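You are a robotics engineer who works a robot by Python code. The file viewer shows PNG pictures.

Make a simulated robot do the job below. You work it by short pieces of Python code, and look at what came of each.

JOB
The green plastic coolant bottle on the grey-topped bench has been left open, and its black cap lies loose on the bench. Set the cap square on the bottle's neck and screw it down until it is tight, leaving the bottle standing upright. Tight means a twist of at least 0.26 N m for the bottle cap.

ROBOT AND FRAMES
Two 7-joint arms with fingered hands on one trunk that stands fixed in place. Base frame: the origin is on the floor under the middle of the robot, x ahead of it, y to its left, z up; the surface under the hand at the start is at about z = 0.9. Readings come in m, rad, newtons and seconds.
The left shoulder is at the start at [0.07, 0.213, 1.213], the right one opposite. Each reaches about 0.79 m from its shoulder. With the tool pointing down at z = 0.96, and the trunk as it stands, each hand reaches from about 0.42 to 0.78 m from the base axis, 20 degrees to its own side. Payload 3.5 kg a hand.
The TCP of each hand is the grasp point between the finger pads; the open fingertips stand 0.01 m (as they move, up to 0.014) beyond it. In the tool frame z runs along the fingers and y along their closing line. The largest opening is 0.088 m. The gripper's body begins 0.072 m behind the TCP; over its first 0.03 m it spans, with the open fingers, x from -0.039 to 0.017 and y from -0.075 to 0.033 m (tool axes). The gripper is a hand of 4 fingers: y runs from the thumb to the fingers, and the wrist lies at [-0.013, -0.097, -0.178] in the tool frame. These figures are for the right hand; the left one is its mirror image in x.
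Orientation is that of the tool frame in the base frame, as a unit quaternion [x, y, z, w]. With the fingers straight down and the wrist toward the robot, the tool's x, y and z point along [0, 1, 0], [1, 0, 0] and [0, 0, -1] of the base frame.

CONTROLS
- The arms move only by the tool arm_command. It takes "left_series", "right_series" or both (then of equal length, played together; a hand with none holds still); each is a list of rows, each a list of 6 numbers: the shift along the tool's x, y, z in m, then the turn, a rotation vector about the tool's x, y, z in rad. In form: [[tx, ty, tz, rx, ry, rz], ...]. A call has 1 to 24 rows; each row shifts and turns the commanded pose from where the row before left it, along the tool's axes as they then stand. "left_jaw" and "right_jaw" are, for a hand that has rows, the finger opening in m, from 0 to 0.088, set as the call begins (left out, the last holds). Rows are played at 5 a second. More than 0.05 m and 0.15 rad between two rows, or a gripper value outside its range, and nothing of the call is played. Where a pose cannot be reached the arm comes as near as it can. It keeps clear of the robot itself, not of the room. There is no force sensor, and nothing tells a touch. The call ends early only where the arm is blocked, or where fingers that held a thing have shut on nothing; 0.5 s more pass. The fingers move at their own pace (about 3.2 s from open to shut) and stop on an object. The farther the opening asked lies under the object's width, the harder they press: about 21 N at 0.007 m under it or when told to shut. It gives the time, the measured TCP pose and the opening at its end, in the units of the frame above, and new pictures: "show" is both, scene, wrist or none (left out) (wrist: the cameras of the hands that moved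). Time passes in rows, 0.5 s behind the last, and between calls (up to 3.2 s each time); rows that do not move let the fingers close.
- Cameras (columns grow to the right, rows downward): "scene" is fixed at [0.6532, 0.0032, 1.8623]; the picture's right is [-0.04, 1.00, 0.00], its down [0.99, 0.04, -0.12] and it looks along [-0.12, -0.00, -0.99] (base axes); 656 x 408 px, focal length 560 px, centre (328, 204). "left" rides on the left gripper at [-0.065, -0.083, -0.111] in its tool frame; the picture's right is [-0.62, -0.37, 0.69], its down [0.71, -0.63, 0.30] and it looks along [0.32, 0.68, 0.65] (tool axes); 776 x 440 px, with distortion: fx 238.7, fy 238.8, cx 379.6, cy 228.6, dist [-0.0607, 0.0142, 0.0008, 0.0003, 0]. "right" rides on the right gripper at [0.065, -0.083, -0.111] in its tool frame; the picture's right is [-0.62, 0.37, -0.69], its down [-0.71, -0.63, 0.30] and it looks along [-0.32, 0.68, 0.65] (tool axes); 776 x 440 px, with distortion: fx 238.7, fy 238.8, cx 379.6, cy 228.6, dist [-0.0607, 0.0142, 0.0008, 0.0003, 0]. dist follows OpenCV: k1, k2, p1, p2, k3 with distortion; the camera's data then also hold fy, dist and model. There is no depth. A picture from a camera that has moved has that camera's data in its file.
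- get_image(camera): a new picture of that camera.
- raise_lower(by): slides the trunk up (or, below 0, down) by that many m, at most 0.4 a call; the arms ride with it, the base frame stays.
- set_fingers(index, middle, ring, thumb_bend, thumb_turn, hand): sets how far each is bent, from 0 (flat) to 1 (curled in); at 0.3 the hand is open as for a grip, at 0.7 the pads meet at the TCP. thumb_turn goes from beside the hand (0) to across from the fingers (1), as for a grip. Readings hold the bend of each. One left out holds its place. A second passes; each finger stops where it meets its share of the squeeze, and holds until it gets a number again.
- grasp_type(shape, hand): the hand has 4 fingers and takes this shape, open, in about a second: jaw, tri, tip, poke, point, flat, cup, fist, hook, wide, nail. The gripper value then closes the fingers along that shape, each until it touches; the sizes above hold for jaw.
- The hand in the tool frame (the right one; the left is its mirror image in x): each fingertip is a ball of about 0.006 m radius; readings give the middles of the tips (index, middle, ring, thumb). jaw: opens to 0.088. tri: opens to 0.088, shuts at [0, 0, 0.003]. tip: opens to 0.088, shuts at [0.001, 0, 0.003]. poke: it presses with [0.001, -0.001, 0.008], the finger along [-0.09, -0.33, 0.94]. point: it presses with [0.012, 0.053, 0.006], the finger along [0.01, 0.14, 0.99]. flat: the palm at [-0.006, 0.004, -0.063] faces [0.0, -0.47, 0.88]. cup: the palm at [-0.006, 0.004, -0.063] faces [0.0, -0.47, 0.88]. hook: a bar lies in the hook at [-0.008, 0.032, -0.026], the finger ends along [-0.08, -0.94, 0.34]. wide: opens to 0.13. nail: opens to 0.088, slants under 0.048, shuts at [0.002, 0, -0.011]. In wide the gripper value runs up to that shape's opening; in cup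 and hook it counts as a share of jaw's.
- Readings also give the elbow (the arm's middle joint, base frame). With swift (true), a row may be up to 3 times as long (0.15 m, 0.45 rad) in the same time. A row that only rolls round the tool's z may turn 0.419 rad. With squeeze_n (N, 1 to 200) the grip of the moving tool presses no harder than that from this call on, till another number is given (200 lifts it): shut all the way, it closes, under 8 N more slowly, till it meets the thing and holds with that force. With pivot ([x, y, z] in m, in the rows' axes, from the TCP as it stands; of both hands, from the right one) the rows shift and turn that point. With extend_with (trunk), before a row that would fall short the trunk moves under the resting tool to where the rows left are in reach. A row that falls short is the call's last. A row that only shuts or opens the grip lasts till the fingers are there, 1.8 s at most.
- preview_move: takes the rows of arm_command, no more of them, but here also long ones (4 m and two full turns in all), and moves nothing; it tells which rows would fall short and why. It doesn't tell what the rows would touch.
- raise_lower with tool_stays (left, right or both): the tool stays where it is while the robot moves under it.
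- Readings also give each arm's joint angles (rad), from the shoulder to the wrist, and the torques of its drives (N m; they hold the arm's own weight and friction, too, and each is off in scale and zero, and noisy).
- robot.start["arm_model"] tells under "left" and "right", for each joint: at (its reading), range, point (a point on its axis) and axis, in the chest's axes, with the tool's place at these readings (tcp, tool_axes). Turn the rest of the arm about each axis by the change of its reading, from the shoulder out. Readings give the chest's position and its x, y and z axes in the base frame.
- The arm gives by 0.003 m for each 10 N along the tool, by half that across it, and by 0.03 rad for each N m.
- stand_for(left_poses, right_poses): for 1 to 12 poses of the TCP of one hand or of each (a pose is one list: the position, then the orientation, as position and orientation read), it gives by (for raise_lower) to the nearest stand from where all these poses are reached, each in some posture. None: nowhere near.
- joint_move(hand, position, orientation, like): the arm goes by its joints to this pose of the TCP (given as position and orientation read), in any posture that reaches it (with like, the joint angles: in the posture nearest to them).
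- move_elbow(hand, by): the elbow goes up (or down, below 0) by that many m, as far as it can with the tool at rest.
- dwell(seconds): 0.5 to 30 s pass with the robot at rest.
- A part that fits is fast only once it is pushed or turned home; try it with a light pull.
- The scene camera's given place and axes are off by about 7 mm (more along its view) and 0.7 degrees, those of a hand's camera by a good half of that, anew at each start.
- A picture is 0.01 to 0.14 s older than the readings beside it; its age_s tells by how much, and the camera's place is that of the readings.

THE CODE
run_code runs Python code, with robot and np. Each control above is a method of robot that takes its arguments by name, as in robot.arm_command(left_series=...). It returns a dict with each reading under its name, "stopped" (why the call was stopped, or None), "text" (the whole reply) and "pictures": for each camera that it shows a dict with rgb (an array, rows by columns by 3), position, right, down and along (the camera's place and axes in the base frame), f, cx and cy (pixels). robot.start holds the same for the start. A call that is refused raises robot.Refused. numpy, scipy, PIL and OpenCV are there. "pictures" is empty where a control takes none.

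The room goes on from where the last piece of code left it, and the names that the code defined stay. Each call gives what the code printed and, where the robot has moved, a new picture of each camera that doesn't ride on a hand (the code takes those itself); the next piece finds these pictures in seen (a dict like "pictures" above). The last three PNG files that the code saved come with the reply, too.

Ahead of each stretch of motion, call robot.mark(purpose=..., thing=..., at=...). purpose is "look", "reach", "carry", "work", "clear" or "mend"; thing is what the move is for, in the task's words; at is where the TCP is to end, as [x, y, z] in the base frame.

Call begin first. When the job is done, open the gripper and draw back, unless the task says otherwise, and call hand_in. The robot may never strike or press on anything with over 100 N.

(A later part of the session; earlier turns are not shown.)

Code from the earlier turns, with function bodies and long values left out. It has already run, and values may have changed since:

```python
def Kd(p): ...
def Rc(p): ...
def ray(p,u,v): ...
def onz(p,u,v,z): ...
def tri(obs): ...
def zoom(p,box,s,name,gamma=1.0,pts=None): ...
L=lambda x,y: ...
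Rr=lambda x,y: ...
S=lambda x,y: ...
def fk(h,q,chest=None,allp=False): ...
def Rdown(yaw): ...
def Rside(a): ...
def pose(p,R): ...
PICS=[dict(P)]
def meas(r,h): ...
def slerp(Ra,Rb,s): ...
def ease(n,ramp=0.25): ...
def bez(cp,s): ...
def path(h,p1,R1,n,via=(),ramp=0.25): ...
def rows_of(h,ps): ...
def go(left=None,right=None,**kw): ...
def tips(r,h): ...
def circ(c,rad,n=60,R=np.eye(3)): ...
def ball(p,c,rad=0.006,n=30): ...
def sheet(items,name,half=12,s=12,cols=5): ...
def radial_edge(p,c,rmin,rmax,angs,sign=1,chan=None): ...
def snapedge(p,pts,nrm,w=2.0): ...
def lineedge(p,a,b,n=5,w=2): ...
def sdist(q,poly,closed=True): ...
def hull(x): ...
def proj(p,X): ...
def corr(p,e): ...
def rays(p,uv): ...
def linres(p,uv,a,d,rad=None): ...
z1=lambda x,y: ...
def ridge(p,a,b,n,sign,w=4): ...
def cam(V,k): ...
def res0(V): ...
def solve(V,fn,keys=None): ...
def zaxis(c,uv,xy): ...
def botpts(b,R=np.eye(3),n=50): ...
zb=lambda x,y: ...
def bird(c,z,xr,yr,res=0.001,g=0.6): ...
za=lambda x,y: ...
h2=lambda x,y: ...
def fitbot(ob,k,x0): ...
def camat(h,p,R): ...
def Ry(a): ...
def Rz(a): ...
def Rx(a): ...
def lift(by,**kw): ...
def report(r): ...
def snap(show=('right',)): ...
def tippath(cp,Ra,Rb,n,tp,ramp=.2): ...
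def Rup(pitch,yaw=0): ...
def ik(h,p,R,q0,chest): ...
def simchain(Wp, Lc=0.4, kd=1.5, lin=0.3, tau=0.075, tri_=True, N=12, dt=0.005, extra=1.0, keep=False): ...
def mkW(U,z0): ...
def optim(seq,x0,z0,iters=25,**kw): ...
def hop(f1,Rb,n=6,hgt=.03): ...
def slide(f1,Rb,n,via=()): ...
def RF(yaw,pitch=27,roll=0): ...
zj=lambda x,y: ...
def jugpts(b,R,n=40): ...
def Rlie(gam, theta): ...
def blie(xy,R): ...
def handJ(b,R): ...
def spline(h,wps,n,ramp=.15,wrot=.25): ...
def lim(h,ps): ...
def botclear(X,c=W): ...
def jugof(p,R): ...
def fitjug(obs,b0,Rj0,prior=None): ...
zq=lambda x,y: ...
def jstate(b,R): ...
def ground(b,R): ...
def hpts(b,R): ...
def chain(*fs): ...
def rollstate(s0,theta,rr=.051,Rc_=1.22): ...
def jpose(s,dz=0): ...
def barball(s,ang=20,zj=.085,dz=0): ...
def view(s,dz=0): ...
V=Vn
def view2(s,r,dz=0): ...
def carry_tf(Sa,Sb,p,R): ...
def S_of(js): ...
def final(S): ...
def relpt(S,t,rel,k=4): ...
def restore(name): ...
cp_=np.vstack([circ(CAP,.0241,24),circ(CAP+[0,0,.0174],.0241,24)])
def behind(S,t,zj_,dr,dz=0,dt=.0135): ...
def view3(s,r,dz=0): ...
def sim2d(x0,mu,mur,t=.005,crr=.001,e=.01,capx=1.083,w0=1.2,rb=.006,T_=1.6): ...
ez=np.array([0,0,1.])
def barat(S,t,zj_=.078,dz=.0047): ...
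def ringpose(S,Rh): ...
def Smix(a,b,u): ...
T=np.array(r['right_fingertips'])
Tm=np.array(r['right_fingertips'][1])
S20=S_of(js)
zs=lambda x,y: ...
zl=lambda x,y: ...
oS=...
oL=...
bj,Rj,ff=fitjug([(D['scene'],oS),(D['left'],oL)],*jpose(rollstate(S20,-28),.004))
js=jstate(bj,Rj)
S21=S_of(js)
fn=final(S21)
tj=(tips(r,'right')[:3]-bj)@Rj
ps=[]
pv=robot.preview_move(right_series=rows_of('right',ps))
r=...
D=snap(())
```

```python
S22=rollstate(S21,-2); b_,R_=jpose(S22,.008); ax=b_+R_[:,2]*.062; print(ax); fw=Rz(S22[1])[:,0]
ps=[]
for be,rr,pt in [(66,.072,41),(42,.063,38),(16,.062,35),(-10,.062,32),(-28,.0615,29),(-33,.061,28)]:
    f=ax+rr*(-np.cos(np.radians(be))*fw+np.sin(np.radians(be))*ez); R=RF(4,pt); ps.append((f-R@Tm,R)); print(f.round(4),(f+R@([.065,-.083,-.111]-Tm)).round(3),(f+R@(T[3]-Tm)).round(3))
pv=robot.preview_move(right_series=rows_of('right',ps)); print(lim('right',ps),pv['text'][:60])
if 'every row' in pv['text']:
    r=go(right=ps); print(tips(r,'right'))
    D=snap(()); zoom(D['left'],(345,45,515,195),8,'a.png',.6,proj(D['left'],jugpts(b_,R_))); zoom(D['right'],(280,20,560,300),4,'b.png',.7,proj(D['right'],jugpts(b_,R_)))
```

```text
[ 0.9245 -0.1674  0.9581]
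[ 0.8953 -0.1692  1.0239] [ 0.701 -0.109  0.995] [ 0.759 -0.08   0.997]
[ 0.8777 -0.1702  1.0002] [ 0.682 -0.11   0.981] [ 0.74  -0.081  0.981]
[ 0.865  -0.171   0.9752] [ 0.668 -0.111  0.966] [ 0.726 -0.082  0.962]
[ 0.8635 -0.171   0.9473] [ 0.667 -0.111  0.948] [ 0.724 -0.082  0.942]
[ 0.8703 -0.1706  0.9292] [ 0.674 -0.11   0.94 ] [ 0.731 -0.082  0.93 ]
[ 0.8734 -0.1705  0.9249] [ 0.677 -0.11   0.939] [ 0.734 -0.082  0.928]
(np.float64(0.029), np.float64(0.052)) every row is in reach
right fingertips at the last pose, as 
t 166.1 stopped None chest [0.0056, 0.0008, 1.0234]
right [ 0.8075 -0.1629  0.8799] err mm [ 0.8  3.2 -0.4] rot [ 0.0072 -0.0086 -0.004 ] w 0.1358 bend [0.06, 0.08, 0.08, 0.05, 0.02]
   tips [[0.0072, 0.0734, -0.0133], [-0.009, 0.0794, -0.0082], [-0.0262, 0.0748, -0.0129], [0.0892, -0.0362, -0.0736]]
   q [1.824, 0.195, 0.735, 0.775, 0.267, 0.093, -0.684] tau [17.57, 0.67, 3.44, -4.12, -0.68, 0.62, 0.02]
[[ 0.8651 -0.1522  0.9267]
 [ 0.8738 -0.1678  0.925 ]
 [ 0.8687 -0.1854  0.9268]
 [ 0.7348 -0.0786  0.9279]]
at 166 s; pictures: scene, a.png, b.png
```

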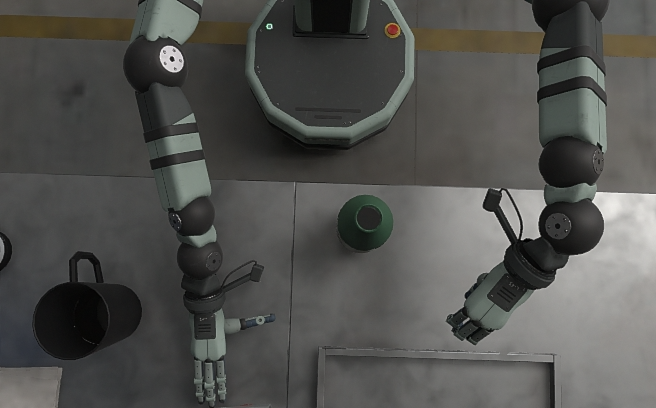

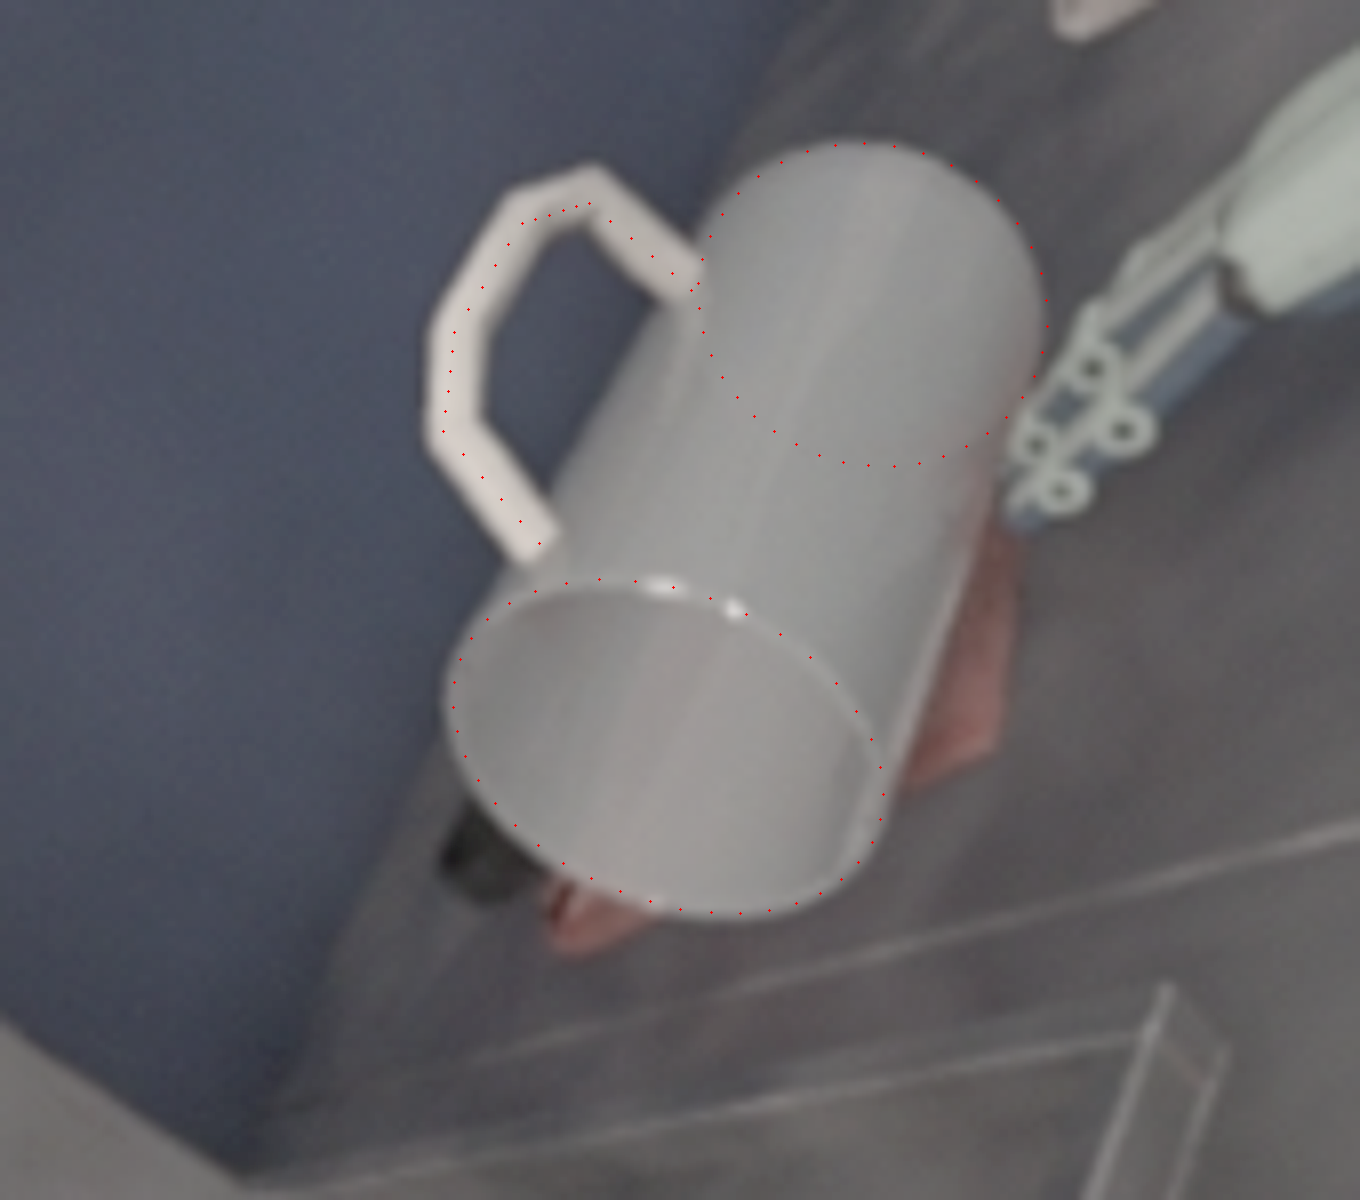

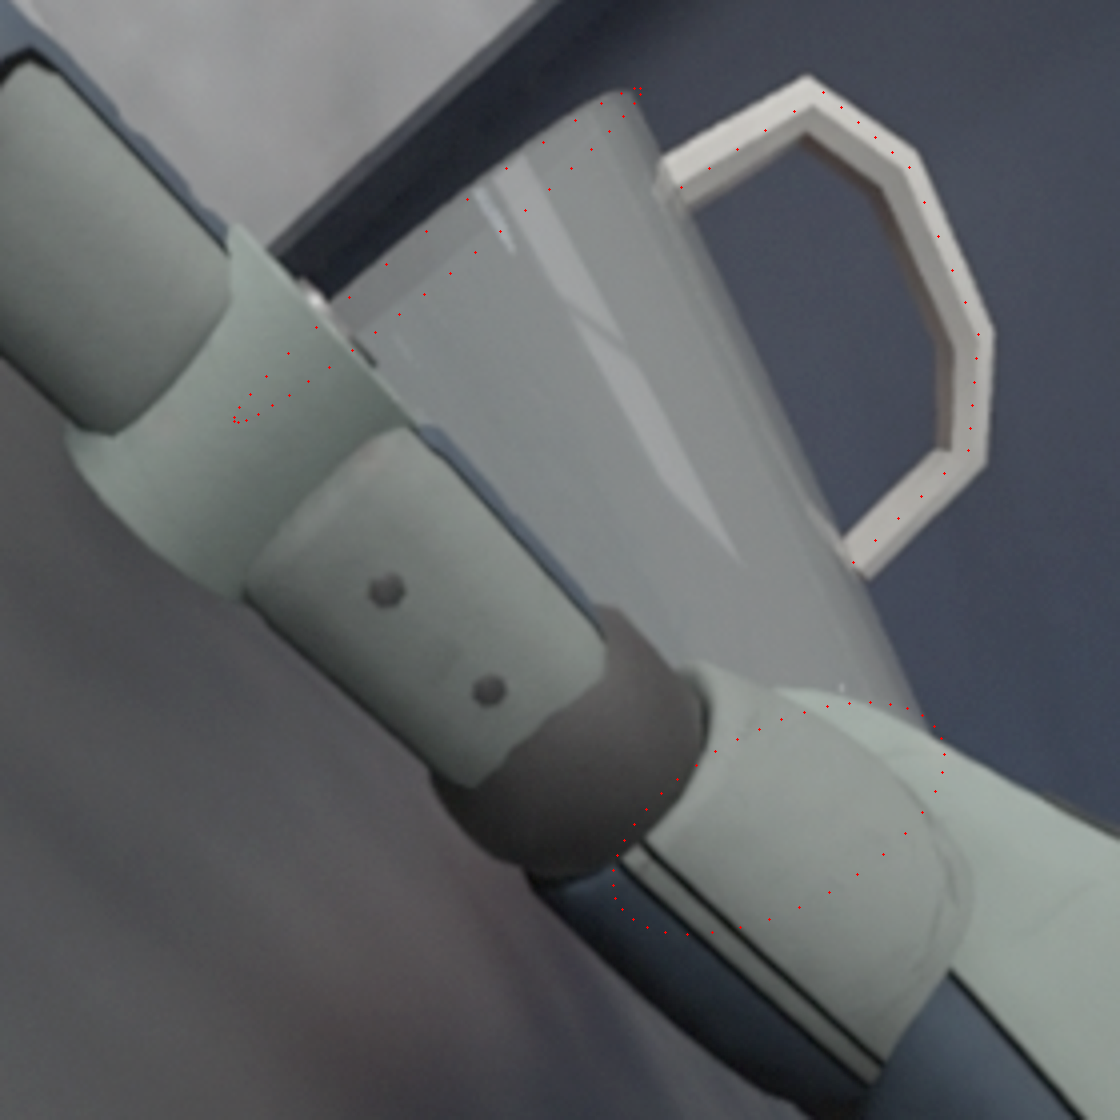

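```python
ps=[(np.array(f)-R@Tm,R) for f,R in [((.9035,-.170,.973),RF(3,37)),((.9068,-.170,.988),RF(3,40))]]
pv=robot.preview_move(right_series=rows_of('right',ps)); print(lim('right',ps),pv['text'][:200])
if 'every row' in pv['text']:
    robot.mark(purpose='mend',thing='clear jug, to fetch the black cap',at=ps[-1][0].tolist())
    r=go(right=ps,swift=True); print(tips(r,'right'))
    D=snap(()); zoom(D['left'],(345,45,515,195),8,'a.png',.6); zoom(D['right'],(230,110,480,360),5,'b.png',.7)
```

```text
(np.float64(0.054), np.float64(0.158)) every row is in reach
right fingertips at the last pose, as now bent (base frame): [[0.897, -0.152, 0.99], [0.906, -0.169, 0.99], [0.9, -0.186, 0.99], [0.77, -0.077, 0.965]]
t 167.3 stopped None chest [0.0056, 0.0008, 1.0234]
right [ 0.8524 -0.1632  0.9328] err mm [1.5 0.7 2.1] rot [ 0.0023 -0.0035 -0.0004] w 0.1358 bend [0.06, 0.08, 0.08, 0.05, 0.02]
   tips [[0.0072, 0.0734, -0.0133], [-0.009, 0.0794, -0.0082], [-0.0262, 0.0748, -0.0129], [0.0892, -0.0362, -0.0736]]
   q [1.649, 0.021, 0.71, 0.244, 0.136, -0.03, -0.7] tau [17.9, 1.36, 1.49, -4.32, -0.87, 0.67, 0.07]
[[ 0.8994 -0.1537  0.9904]
 [ 0.9081 -0.1694  0.9903]
 [ 0.9025 -0.187   0.9909]
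 [ 0.7727 -0.0781  0.9658]]
at 168 s; pictures: scene, a.png, b.png
```

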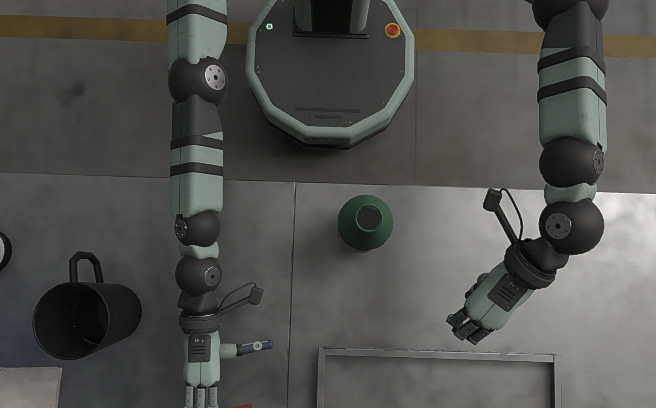

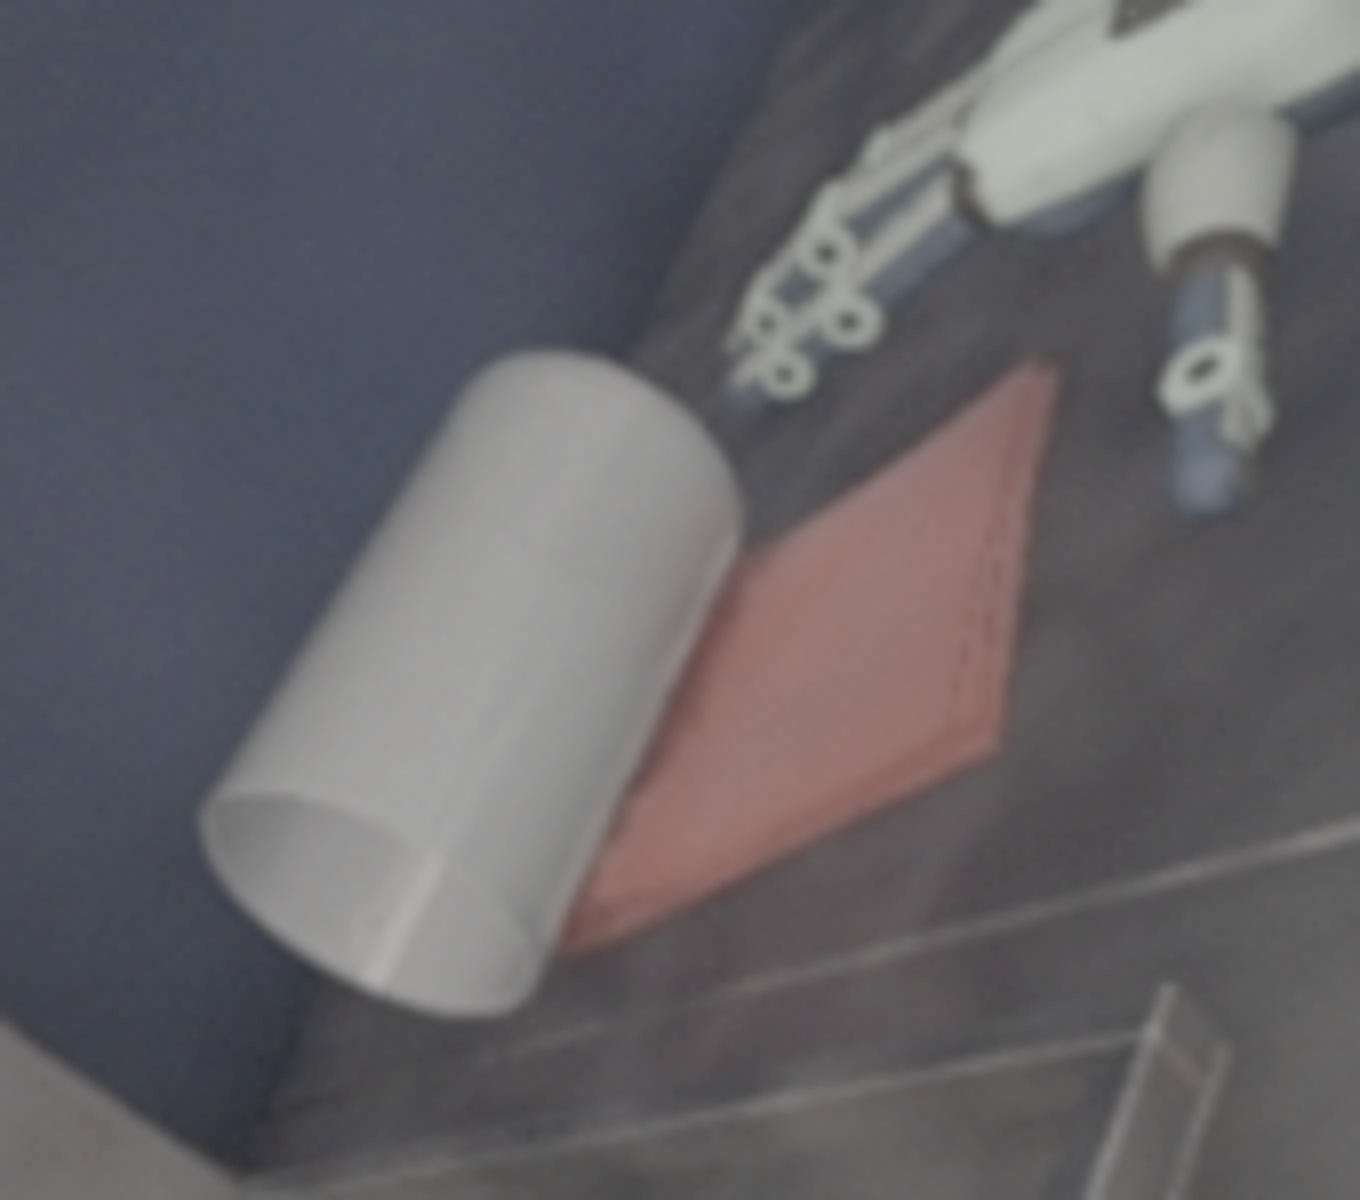

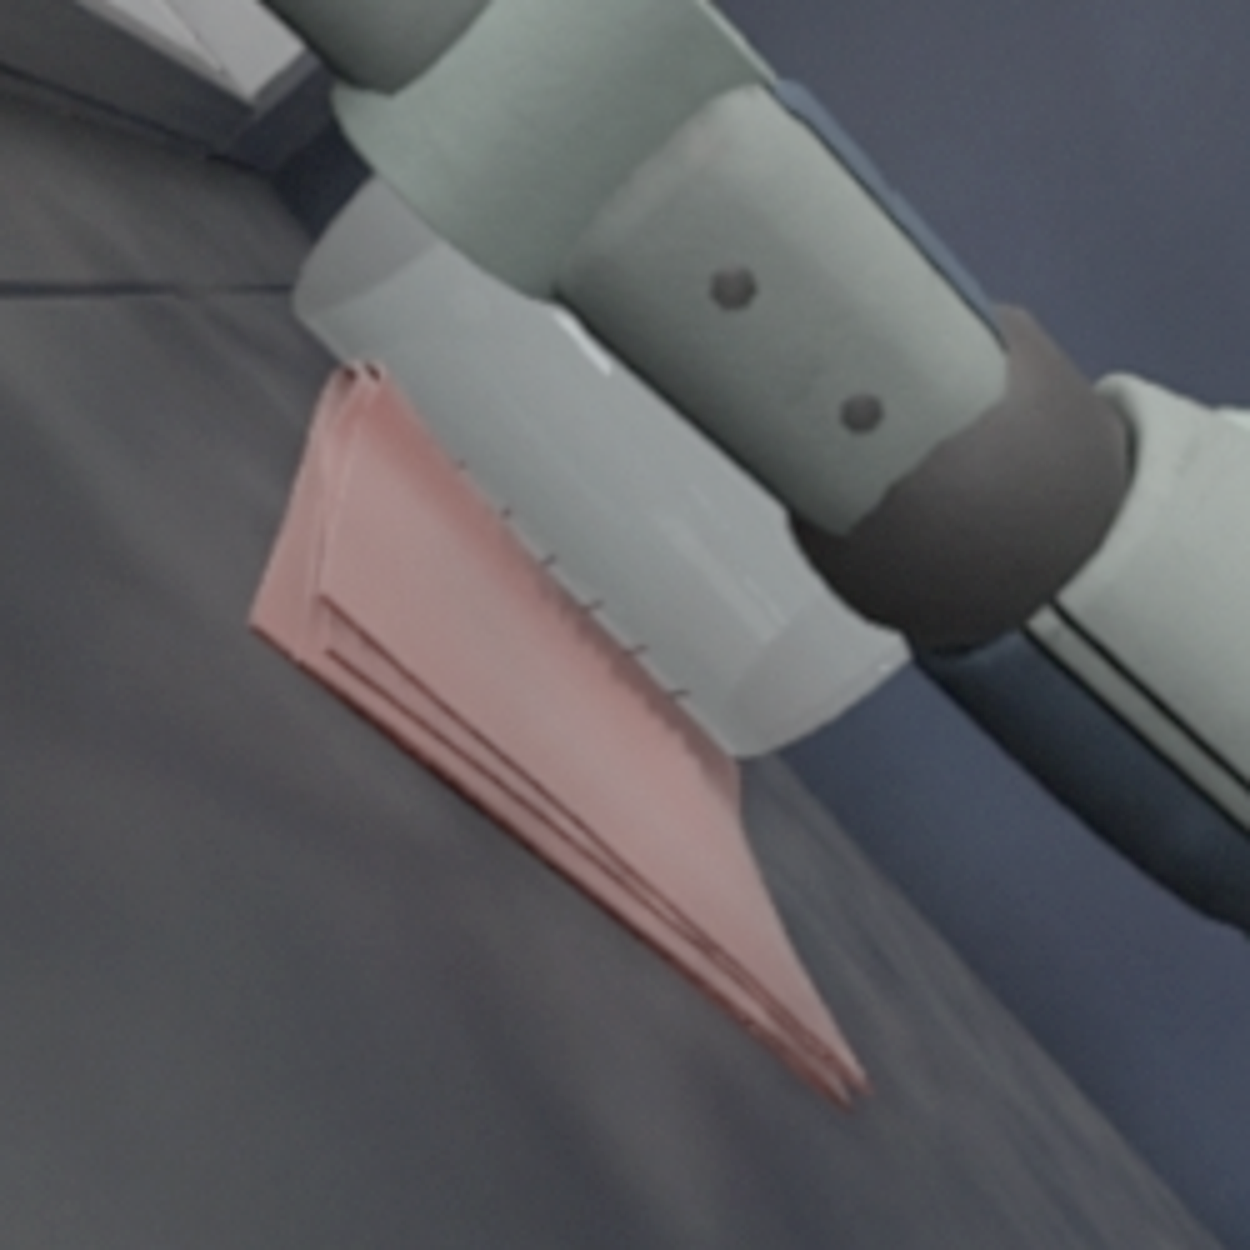

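```python
D=snap(())
zl=lambda x,y:(345+x/8,45+y/8); zr=lambda x,y:(230+x/5,110+y/5)
oL=dict(top=[zl(*q) for q in [(203,830),(230,795),(320,800),(432,855),(510,925),(532,985),(480,1016),(382,992),(270,925)]],bot=[zl(*q) for q in [(480,372),(540,350),(630,368),(710,440),(743,520)]],sil=[zl(*q) for q in [(400,490),(300,655),(680,680),(590,870)]])
oR=dict(top=[zr(*q) for q in [(293,300),(320,235),(370,183),(330,310),(430,248)]],bot=[zr(*q) for q in [(745,755),(820,725),(900,668)]],sil=[zr(*q) for q in [(325,345)]])
bj,Rj,ff=fitjug([(D['right'],oR),(D['left'],oL)],*jpose(rollstate(S21,118),.01),lambda b,R:np.array([(np.degrees(np.arctan2(R[0,0],R[2,0]))-120)*.1]));js=jstate(bj,Rj);print(js,np.round(ff,1),ground(bj,Rj)*.5,bj)
print(hpts(bj,Rj))
zoom(D['left'],(345,70,495,190),9,'a.png',.6,proj(D['left'],np.vstack([jugpts(bj,Rj),cp_]))); zoom(D['right'],(265,130,425,345),6,'b.png',.7,proj(D['right'],np.vstack([jugpts(bj,Rj),cp_])))
for nm,q,z in [('NL',(250,622),.903),('NLtop',(322,597),.909),('NLmid',(328,650),.905),('NR',(865,1095),.907),('FL',(335,372),.905),('FLtop',(380,365),.915),('FR',(738,765),.915)]: print(nm,onz(D['right'],*zr(*q),z))
print(tri([(D['right'],*zr(250,622)),(D['left'],*zl(997,750))]),tri([(D['right'],*zr(860,1100)),(D['left'],*zl(1050,368))]))
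```

```text
{'loop': array([ 1.0365, -0.1245,  0.9601]), 'gam': np.float64(-5.6), 'tilt': np.float64(-1.1), 'theta': np.float64(117.1), 'low': np.float64(0.9051)} [-1.4 -0.9  0.6 -0.4  0.6  1.5 -0.1 -0.  -2.6  1.4  1.5  0.9  0.1 -0.7
 -1.4  0.   0.2  0.4  0.9  0.8  0.7 -0.5 -0.2 -1.6 -1.7 -0.1  0.6 -0.3] [14.4848  4.6417] [ 1.0272 -0.2201  0.962 ]
[[ 1.0886 -0.0849  0.9346]
 [ 1.1176 -0.09    0.9196]
 [ 1.1234 -0.1138  0.916 ]
 [ 1.1187 -0.1525  0.9172]
 [ 1.1059 -0.1732  0.9231]
 [ 1.0751 -0.1779  0.9387]]
NL [ 0.8681 -0.1061  0.903 ]
NLtop [ 0.8768 -0.1101  0.909 ]
NLmid [ 0.8752 -0.1157  0.905 ]
NR [ 0.9004 -0.2419  0.907 ]
FL [ 1.0096 -0.0798  0.905 ]
FLtop [ 1.0034 -0.0857  0.915 ]
FR [ 0.9963 -0.2148  0.915 ]
(array([ 0.8787, -0.1068,  0.8999]), [np.float64(0.0010577022655198938), np.float64(0.0010577022655201397)]) (array([ 0.9173, -0.2557,  0.9011]), [np.float64(0.0007892068352093508), np.float64(0.0007892068352091866)])
at 168 s; pictures: a.png, b.png
```

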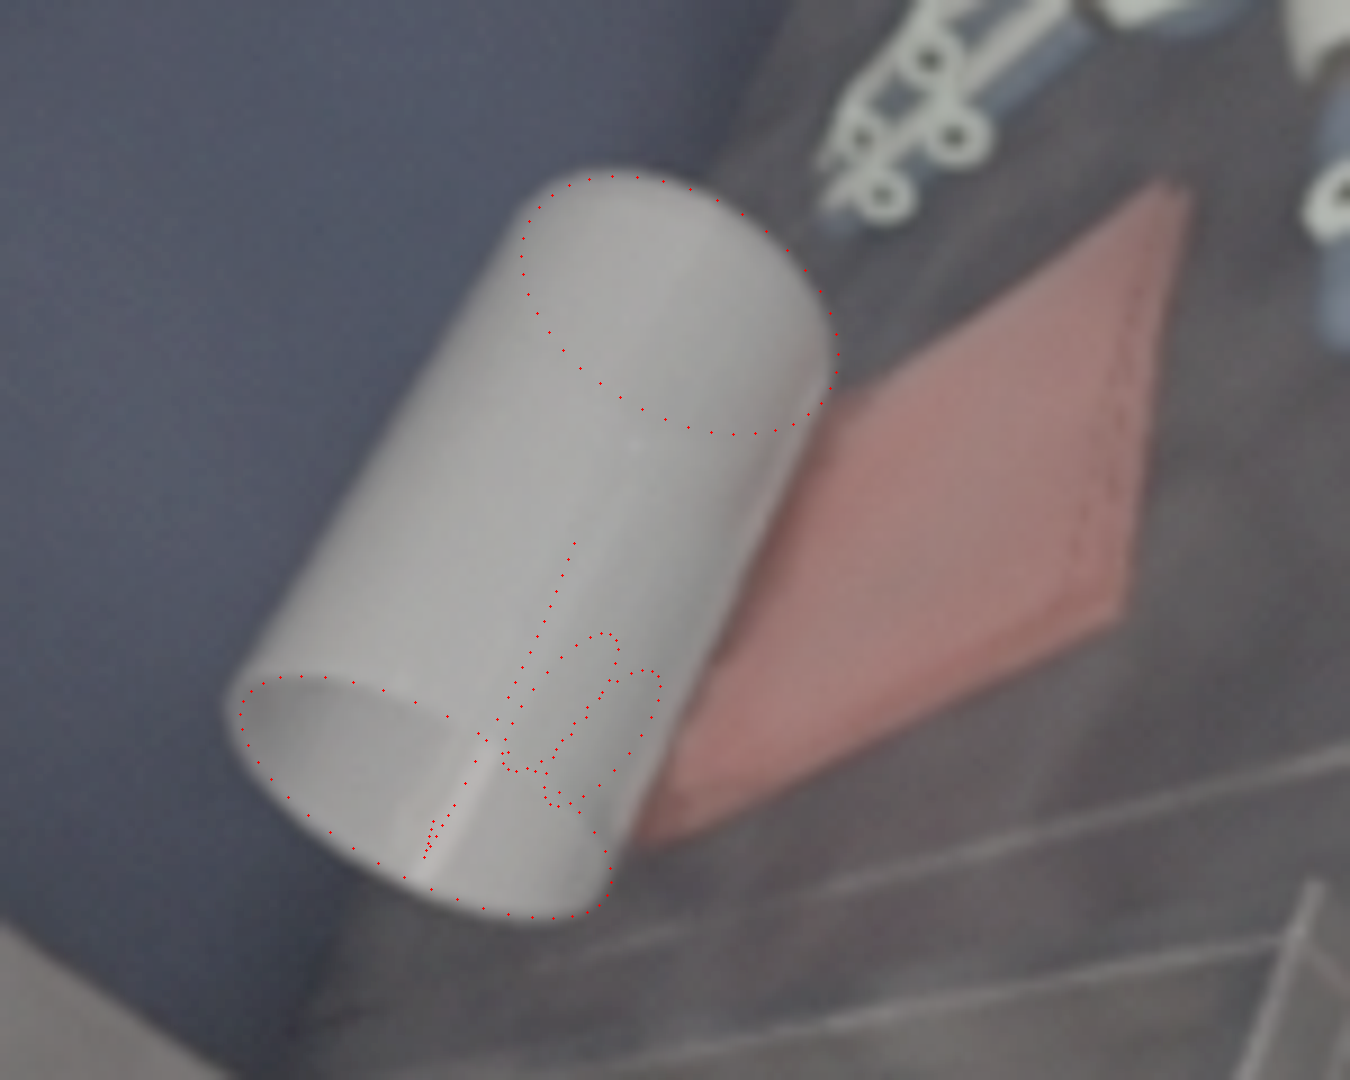

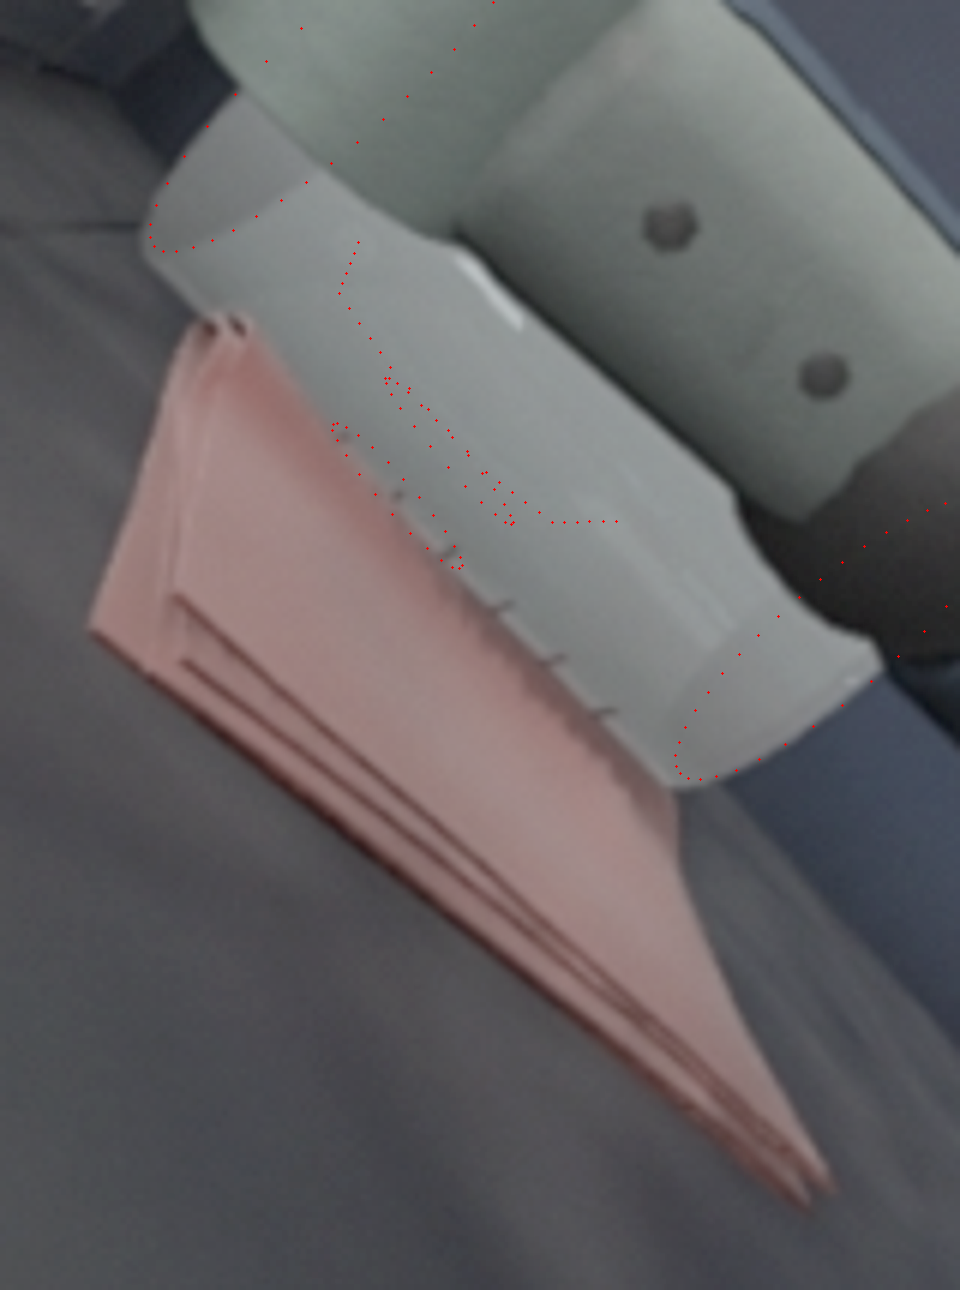

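```python
k0=[i for i in range(len(PICS)-6,len(PICS)) if PICS[i]['right']['position'][2]>1.0][-1]; cA=cam(V,(k0,'right')); print(k0,cA['position'],D['right']['position'])
for nm,a_,b_ in [('top',(38,847),(322,597)),('mid',(38,912),(328,650)),('bot',(-10,925),(250,622))]: print(nm,tri([(cA,*zr(*a_)),(D['right'],*zr(*b_))]))
zoom(cA,(215,250,405,400),7,'b.png',.6)
zoom(D['scene'],(215,392,265,408),20,'a.png',.6)
for x in (.890,.894,.897):
  for yw,pt,ro in ((7,25,5),(7,28,8),(14,27,3)):
    R=RF(yw,pt,ro); f=np.array([x,-.125,.909]); pv=robot.preview_move(right_series=rows_of('right',[(f-R@Tm,R)])); print(x,yw,pt,ro,pv['text'][:100].replace('\n',' '),((T-Tm)@R.T).round(4).tolist(),(f+R@([.065,-.083,-.111]-Tm)).round(3))
```

```text
60 [ 0.7201 -0.0996  1.0076] [ 0.7183 -0.1018  0.9615]
top (array([ 0.899 , -0.1102,  0.9016]), [np.float64(0.001085727760520046), np.float64(0.001085727760520006)])
mid (array([ 0.8895, -0.1162,  0.8999]), [np.float64(0.0007990276180367606), np.float64(0.0007990276180367294)])
bot (array([ 0.8829, -0.1091,  0.8977]), [np.float64(0.0026445772700000006), np.float64(0.0026445772700000904)])
0.89 7 25 5 every row is in reach right fingertips at the last pose, as now bent (base frame): [[0.88, -0.108, 0 [[-0.0095, 0.0149, 0.0035], [-0.0005, -0.0002, 0.0009], [-0.004, -0.018, 0.0008], [-0.1432, 0.0801, 0.0189]] [ 0.692 -0.077  0.94 ]
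0.89 7 28 8 every row is in reach right fingertips at the last pose, as now bent (base frame): [[0.88, -0.108, 0 [[-0.0096, 0.0148, 0.0039], [-0.0005, -0.0003, 0.0008], [-0.0041, -0.0179, -0.0004], [-0.1436, 0.0799, 0.0171]] [ 0.691 -0.078  0.934]
0.89 14 27 3 right hand would fall short: row 1 (row 1: the arm is stretched; short by 0.009 m and 0.035 rad; the [[-0.0113, 0.0138, 0.0027], [-0.0005, -0.0003, 0.0008], [-0.0019, -0.0183, 0.0012], [-0.1524, 0.0628, 0.0109]] [ 0.687 -0.101  0.931]
0.894 7 25 5 right hand would fall short: row 1 (row 1: the arm is stretched; short by 0.02 m and 0.07 rad; no cl [[-0.0095, 0.0149, 0.0035], [-0.0005, -0.0002, 0.0009], [-0.004, -0.018, 0.0008], [-0.1432, 0.0801, 0.0189]] [ 0.696 -0.077  0.94 ]
0.894 7 28 8 every row is in reach right fingertips at the last pose, as now bent (base frame): [[0.884, -0.108,  [[-0.0096, 0.0148, 0.0039], [-0.0005, -0.0003, 0.0008], [-0.0041, -0.0179, -0.0004], [-0.1436, 0.0799, 0.0171]] [ 0.695 -0.078  0.934]
0.894 14 27 3 right hand would fall short: row 1 (row 1: the arm is stretched; short by 0.026 m and 0.105 rad; no  [[-0.0113, 0.0138, 0.0027], [-0.0005, -0.0003, 0.0008], [-0.0019, -0.0183, 0.0012], [-0.1524, 0.0628, 0.0109]] [ 0.691 -0.101  0.931]
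0.897 7 25 5 right hand would fall short: row 1 (row 1: the arm is stretched; short by 0.029 m and 0.105 rad; no  [[-0.0095, 0.0149, 0.0035], [-0.0005, -0.0002, 0.0009], [-0.004, -0.018, 0.0008], [-0.1432, 0.0801, 0.0189]] [ 0.699 -0.077  0.94 ]
0.897 7 28 8 right hand would fall short: row 1 (row 1: the arm is stretched; short by 0.02 m and 0.07 rad; no cl [[-0.0096, 0.0148, 0.0039], [-0.0005, -0.0003, 0.0008], [-0.0041, -0.0179, -0.0004], [-0.1436, 0.0799, 0.0171]] [ 0.698 -0.078  0.934]
0.897 14 27 3 right hand would fall short: row 1 (row 1: the arm is stretched; short by 0.042 m and 0.175 rad; no  [[-0.0113, 0.0138, 0.0027], [-0.0005, -0.0003, 0.0008], [-0.0019, -0.0183, 0.0012], [-0.1524, 0.0628, 0.0109]] [ 0.694 -0.101  0.931]
at 168 s; pictures: scene, b.png, a.png
```

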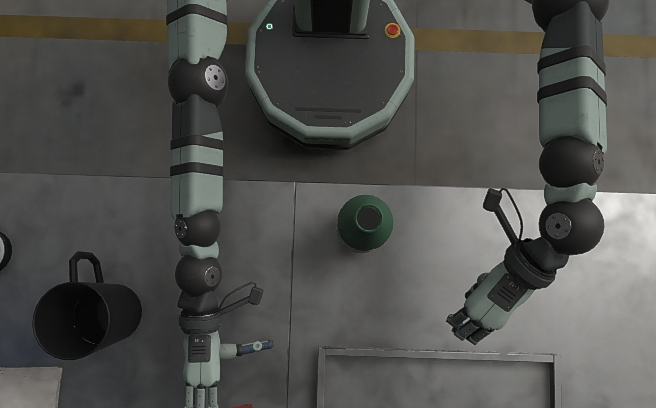

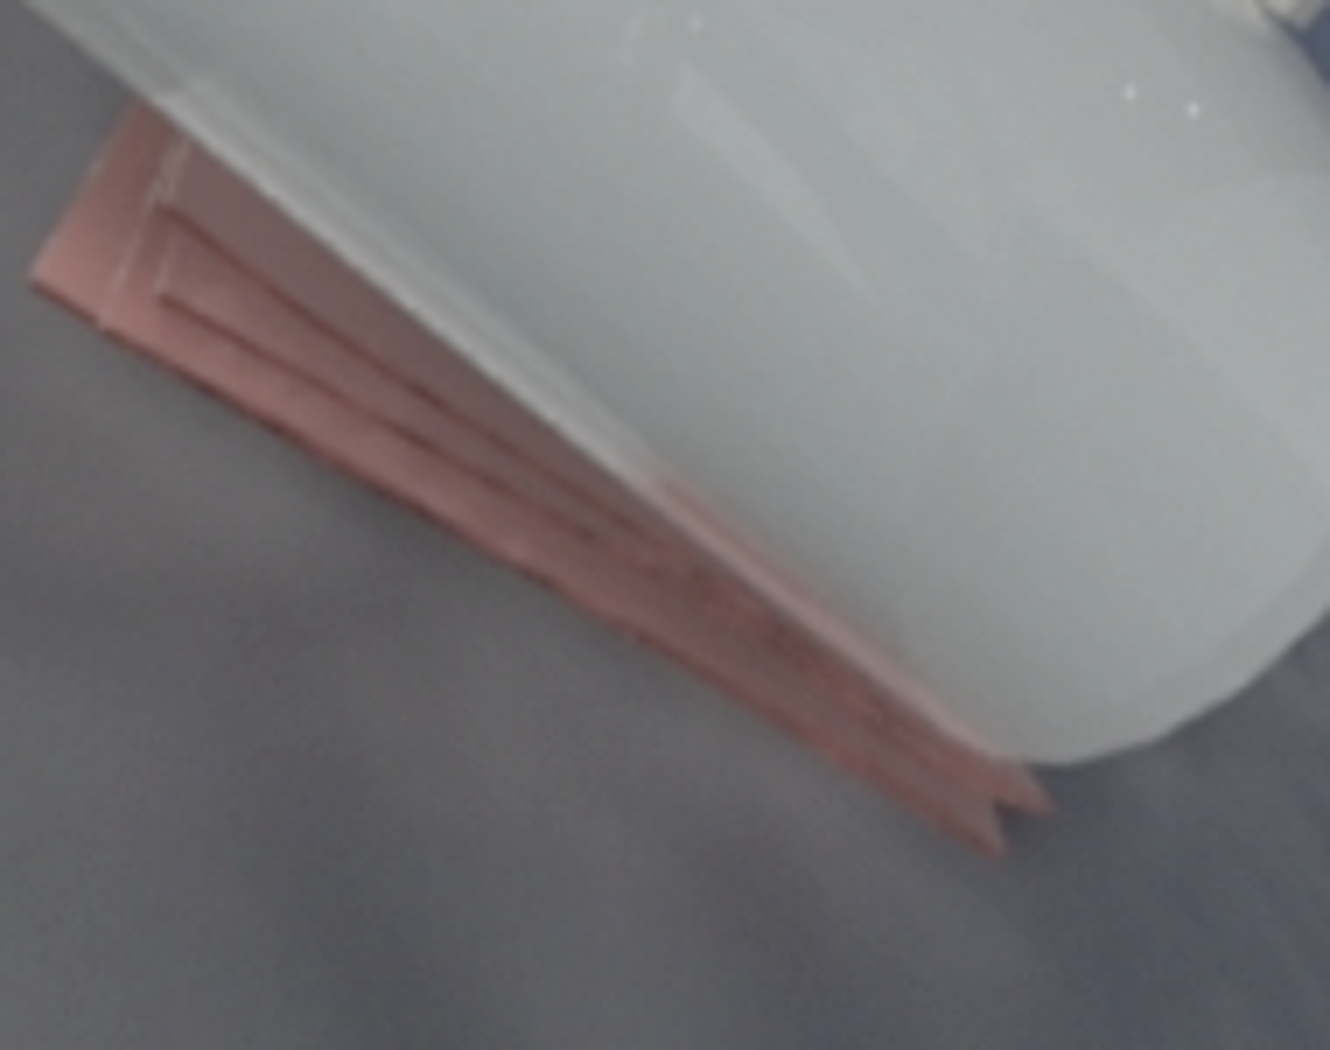

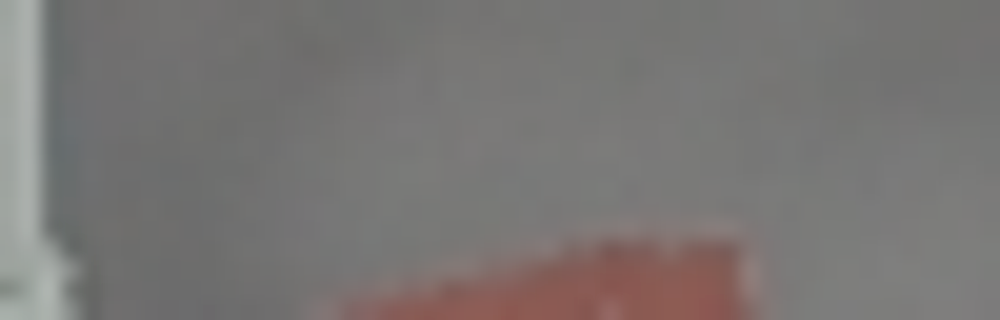

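```python
T=np.array(r['right_fingertips']); Tm=T[1].copy()
fr=np.array([.8915,-.127,.9085]); Rr_=RF(7,28,6)
ps=slide(fr,Rr_,7,via=[[.897,-.135,.965],[.8925,-.127,.935]])
pv=robot.preview_move(right_series=rows_of('right',ps)); print(lim('right',ps),pv['text'][:200])
if 'every row' in pv['text']:
    robot.mark(purpose='mend',thing='red rag, to fetch the black cap',at=ps[-1][0].tolist())
    r=go(right=ps); print(tips(r,'right'))
    D=snap(()); zoom(D['left'],(345,45,515,195),8,'a.png',.6,proj(D['left'],tips(r,'right'))); zoom(D['right'],(280,20,560,300),4,'b.png',.7)
```

```text
(np.float64(0.016), np.float64(0.043)) every row is in reach
right fingertips at the last pose, as now bent (base frame): [[0.882, -0.11, 0.914], [0.891, -0.126, 0.91], [0.887, -0.144, 0.91], [0.747, -0.044, 0.923]]
t 169.7 stopped None chest [0.0054, 0.0008, 1.0234]
right [ 0.8278 -0.1202  0.8659] err mm [3.7 1.4 0.7] rot [ 0.0022 -0.009  -0.0041] w 0.1358 bend [0.06, 0.07, 0.08, 0.05, 0.02]
   tips [[0.0072, 0.0734, -0.0133], [-0.0092, 0.0806, -0.0097], [-0.0262, 0.0748, -0.0129], [0.0892, -0.0362, -0.0736]]
   q [1.611, -0.01, 0.733, 0.276, 0.195, -0.169, -0.639] tau [18.3, 1.02, 1.67, -4.09, -0.86, 0.48, 0.1]
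[[ 0.8853 -0.1111  0.9131]
 [ 0.8952 -0.1264  0.9117]
 [ 0.8906 -0.1439  0.9099]
 [ 0.7514 -0.045   0.9224]]
at 170 s; pictures: scene, a.png, b.png
```

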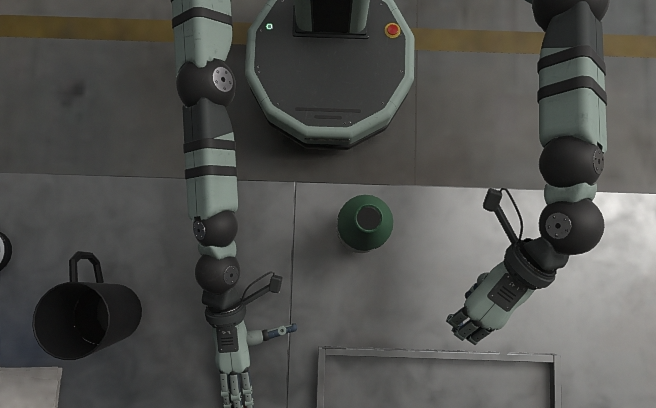

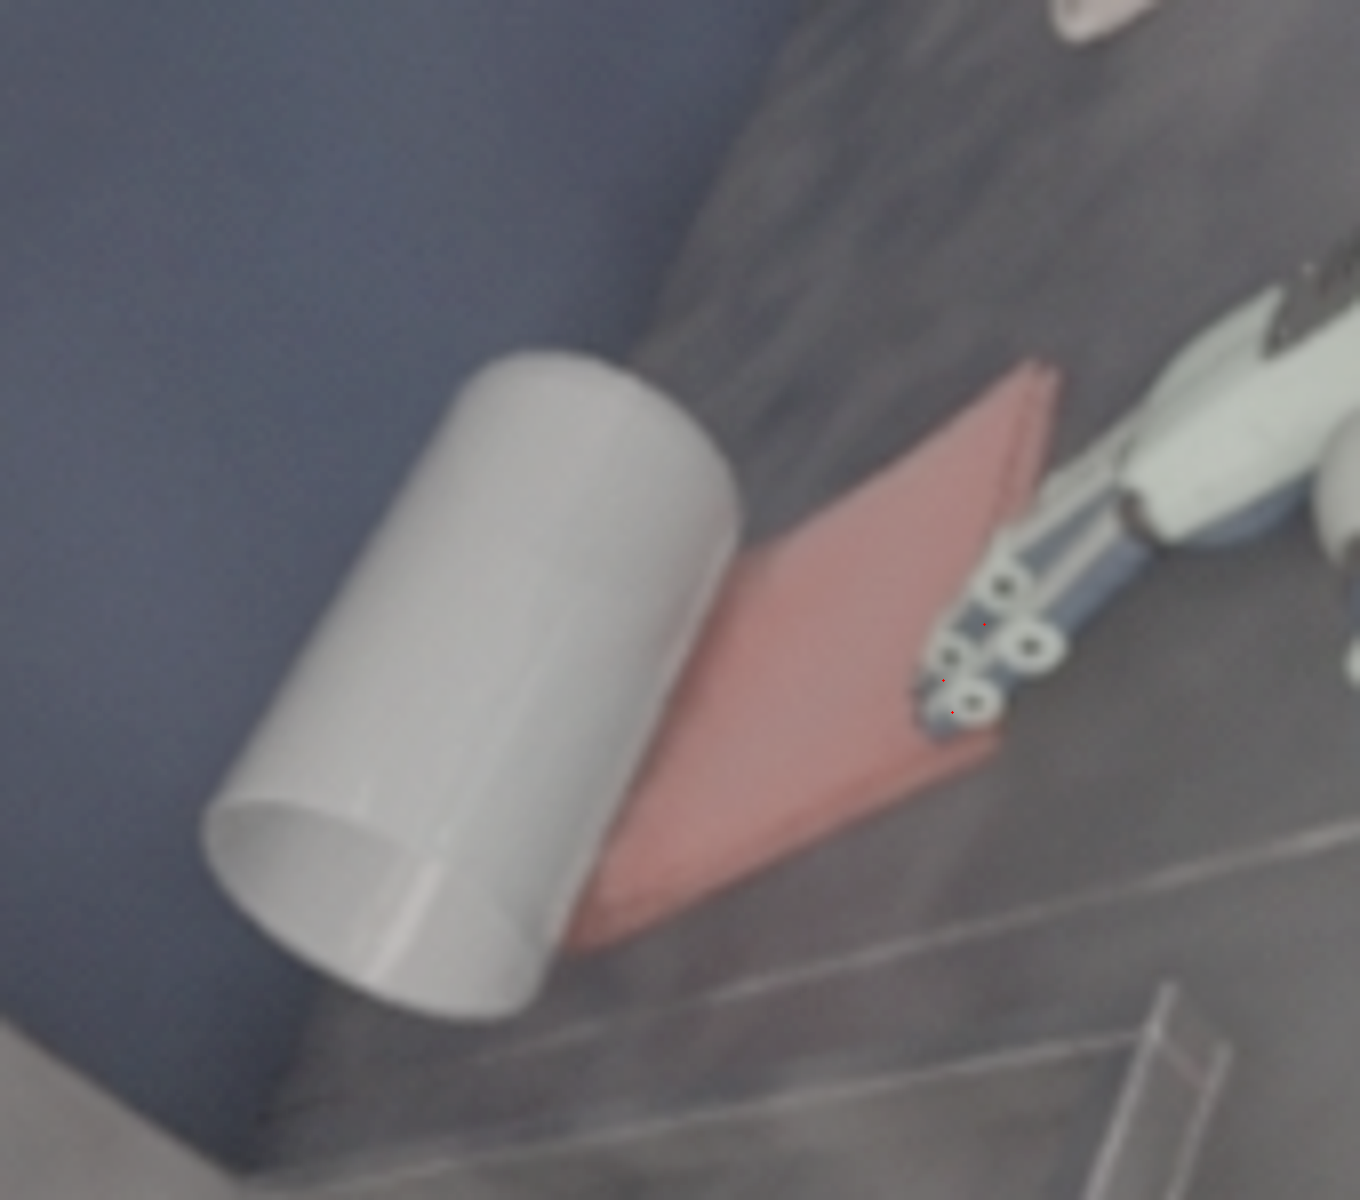

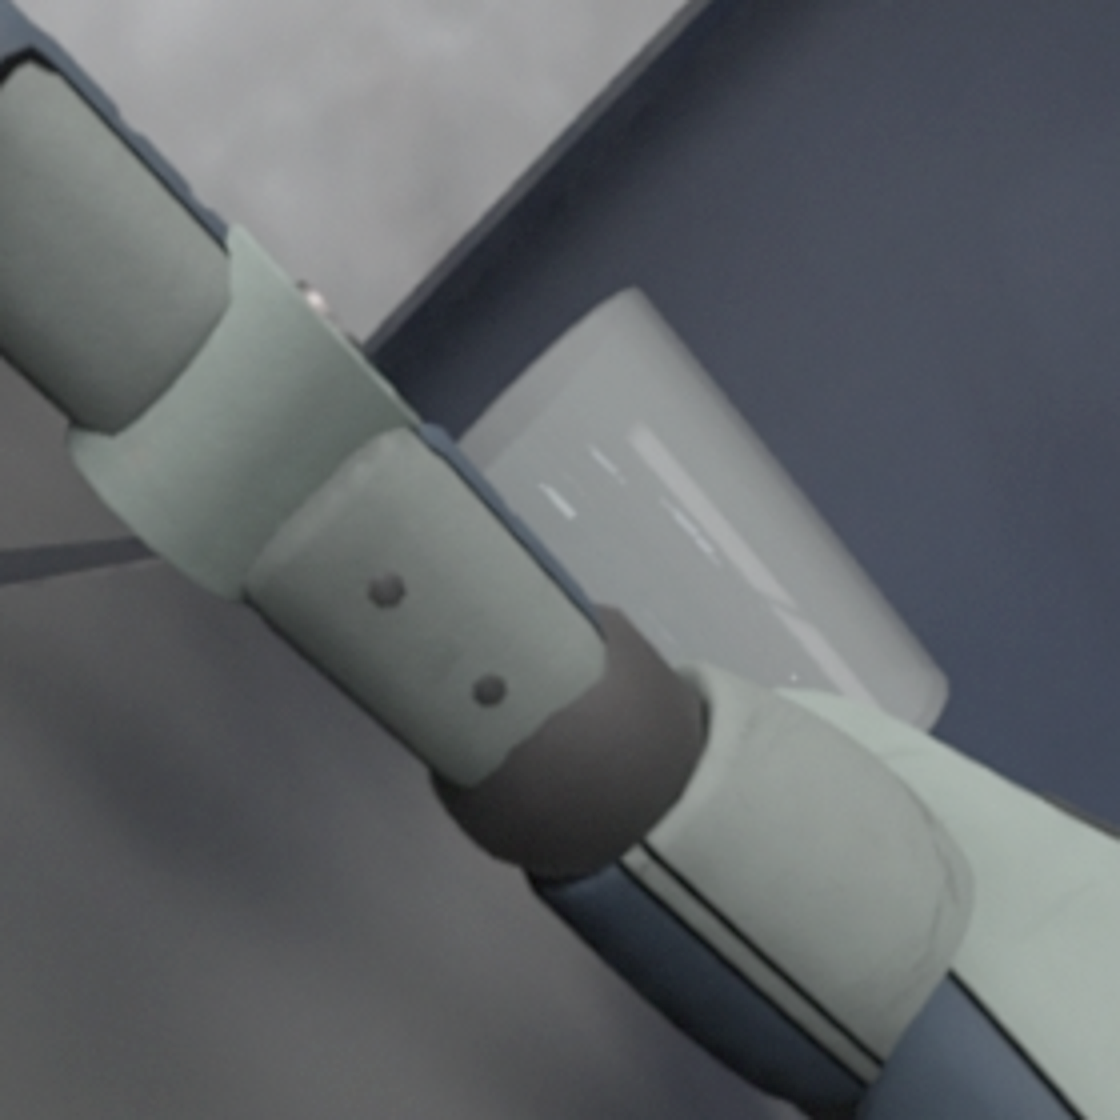

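```python
DA=D
f1=fr+[-.020,.006,-.0012]
ps=slide(f1,Rr_,5,via=[fr+[-.002,0,-.0018]])
r=go(right=ps); print(tips(r,'right'))
D=snap(()); zoom(D['left'],(345,45,515,195),8,'a.png',.6,proj(D['left'],np.vstack([tips(r,'right'),jugpts(bj,Rj)]))); zoom(D['scene'],(190,350,290,408),10,'b.png',.7)
```

```text
t 171.0 stopped None chest [0.0055, 0.0008, 1.0234]
right [ 0.8038 -0.1141  0.8657] err mm [-0.3  1.5  1.7] rot [ 0.0022 -0.009  -0.0041] w 0.1358 bend [0.06, 0.08, 0.08, 0.05, 0.02]
   tips [[0.0072, 0.0734, -0.0133], [-0.0092, 0.0806, -0.0097], [-0.0262, 0.0748, -0.0129], [0.0892, -0.0362, -0.0736]]
   q [1.77, 0.145, 0.775, 0.744, 0.216, 0.082, -0.635] tau [17.54, 0.99, 3.47, -4.26, -0.76, 0.47, 0.06]
[[ 0.8613 -0.105   0.9129]
 [ 0.8712 -0.1203  0.9115]
 [ 0.8666 -0.1378  0.9097]
 [ 0.7274 -0.0389  0.9222]]
at 171 s; pictures: scene, a.png, b.png
```

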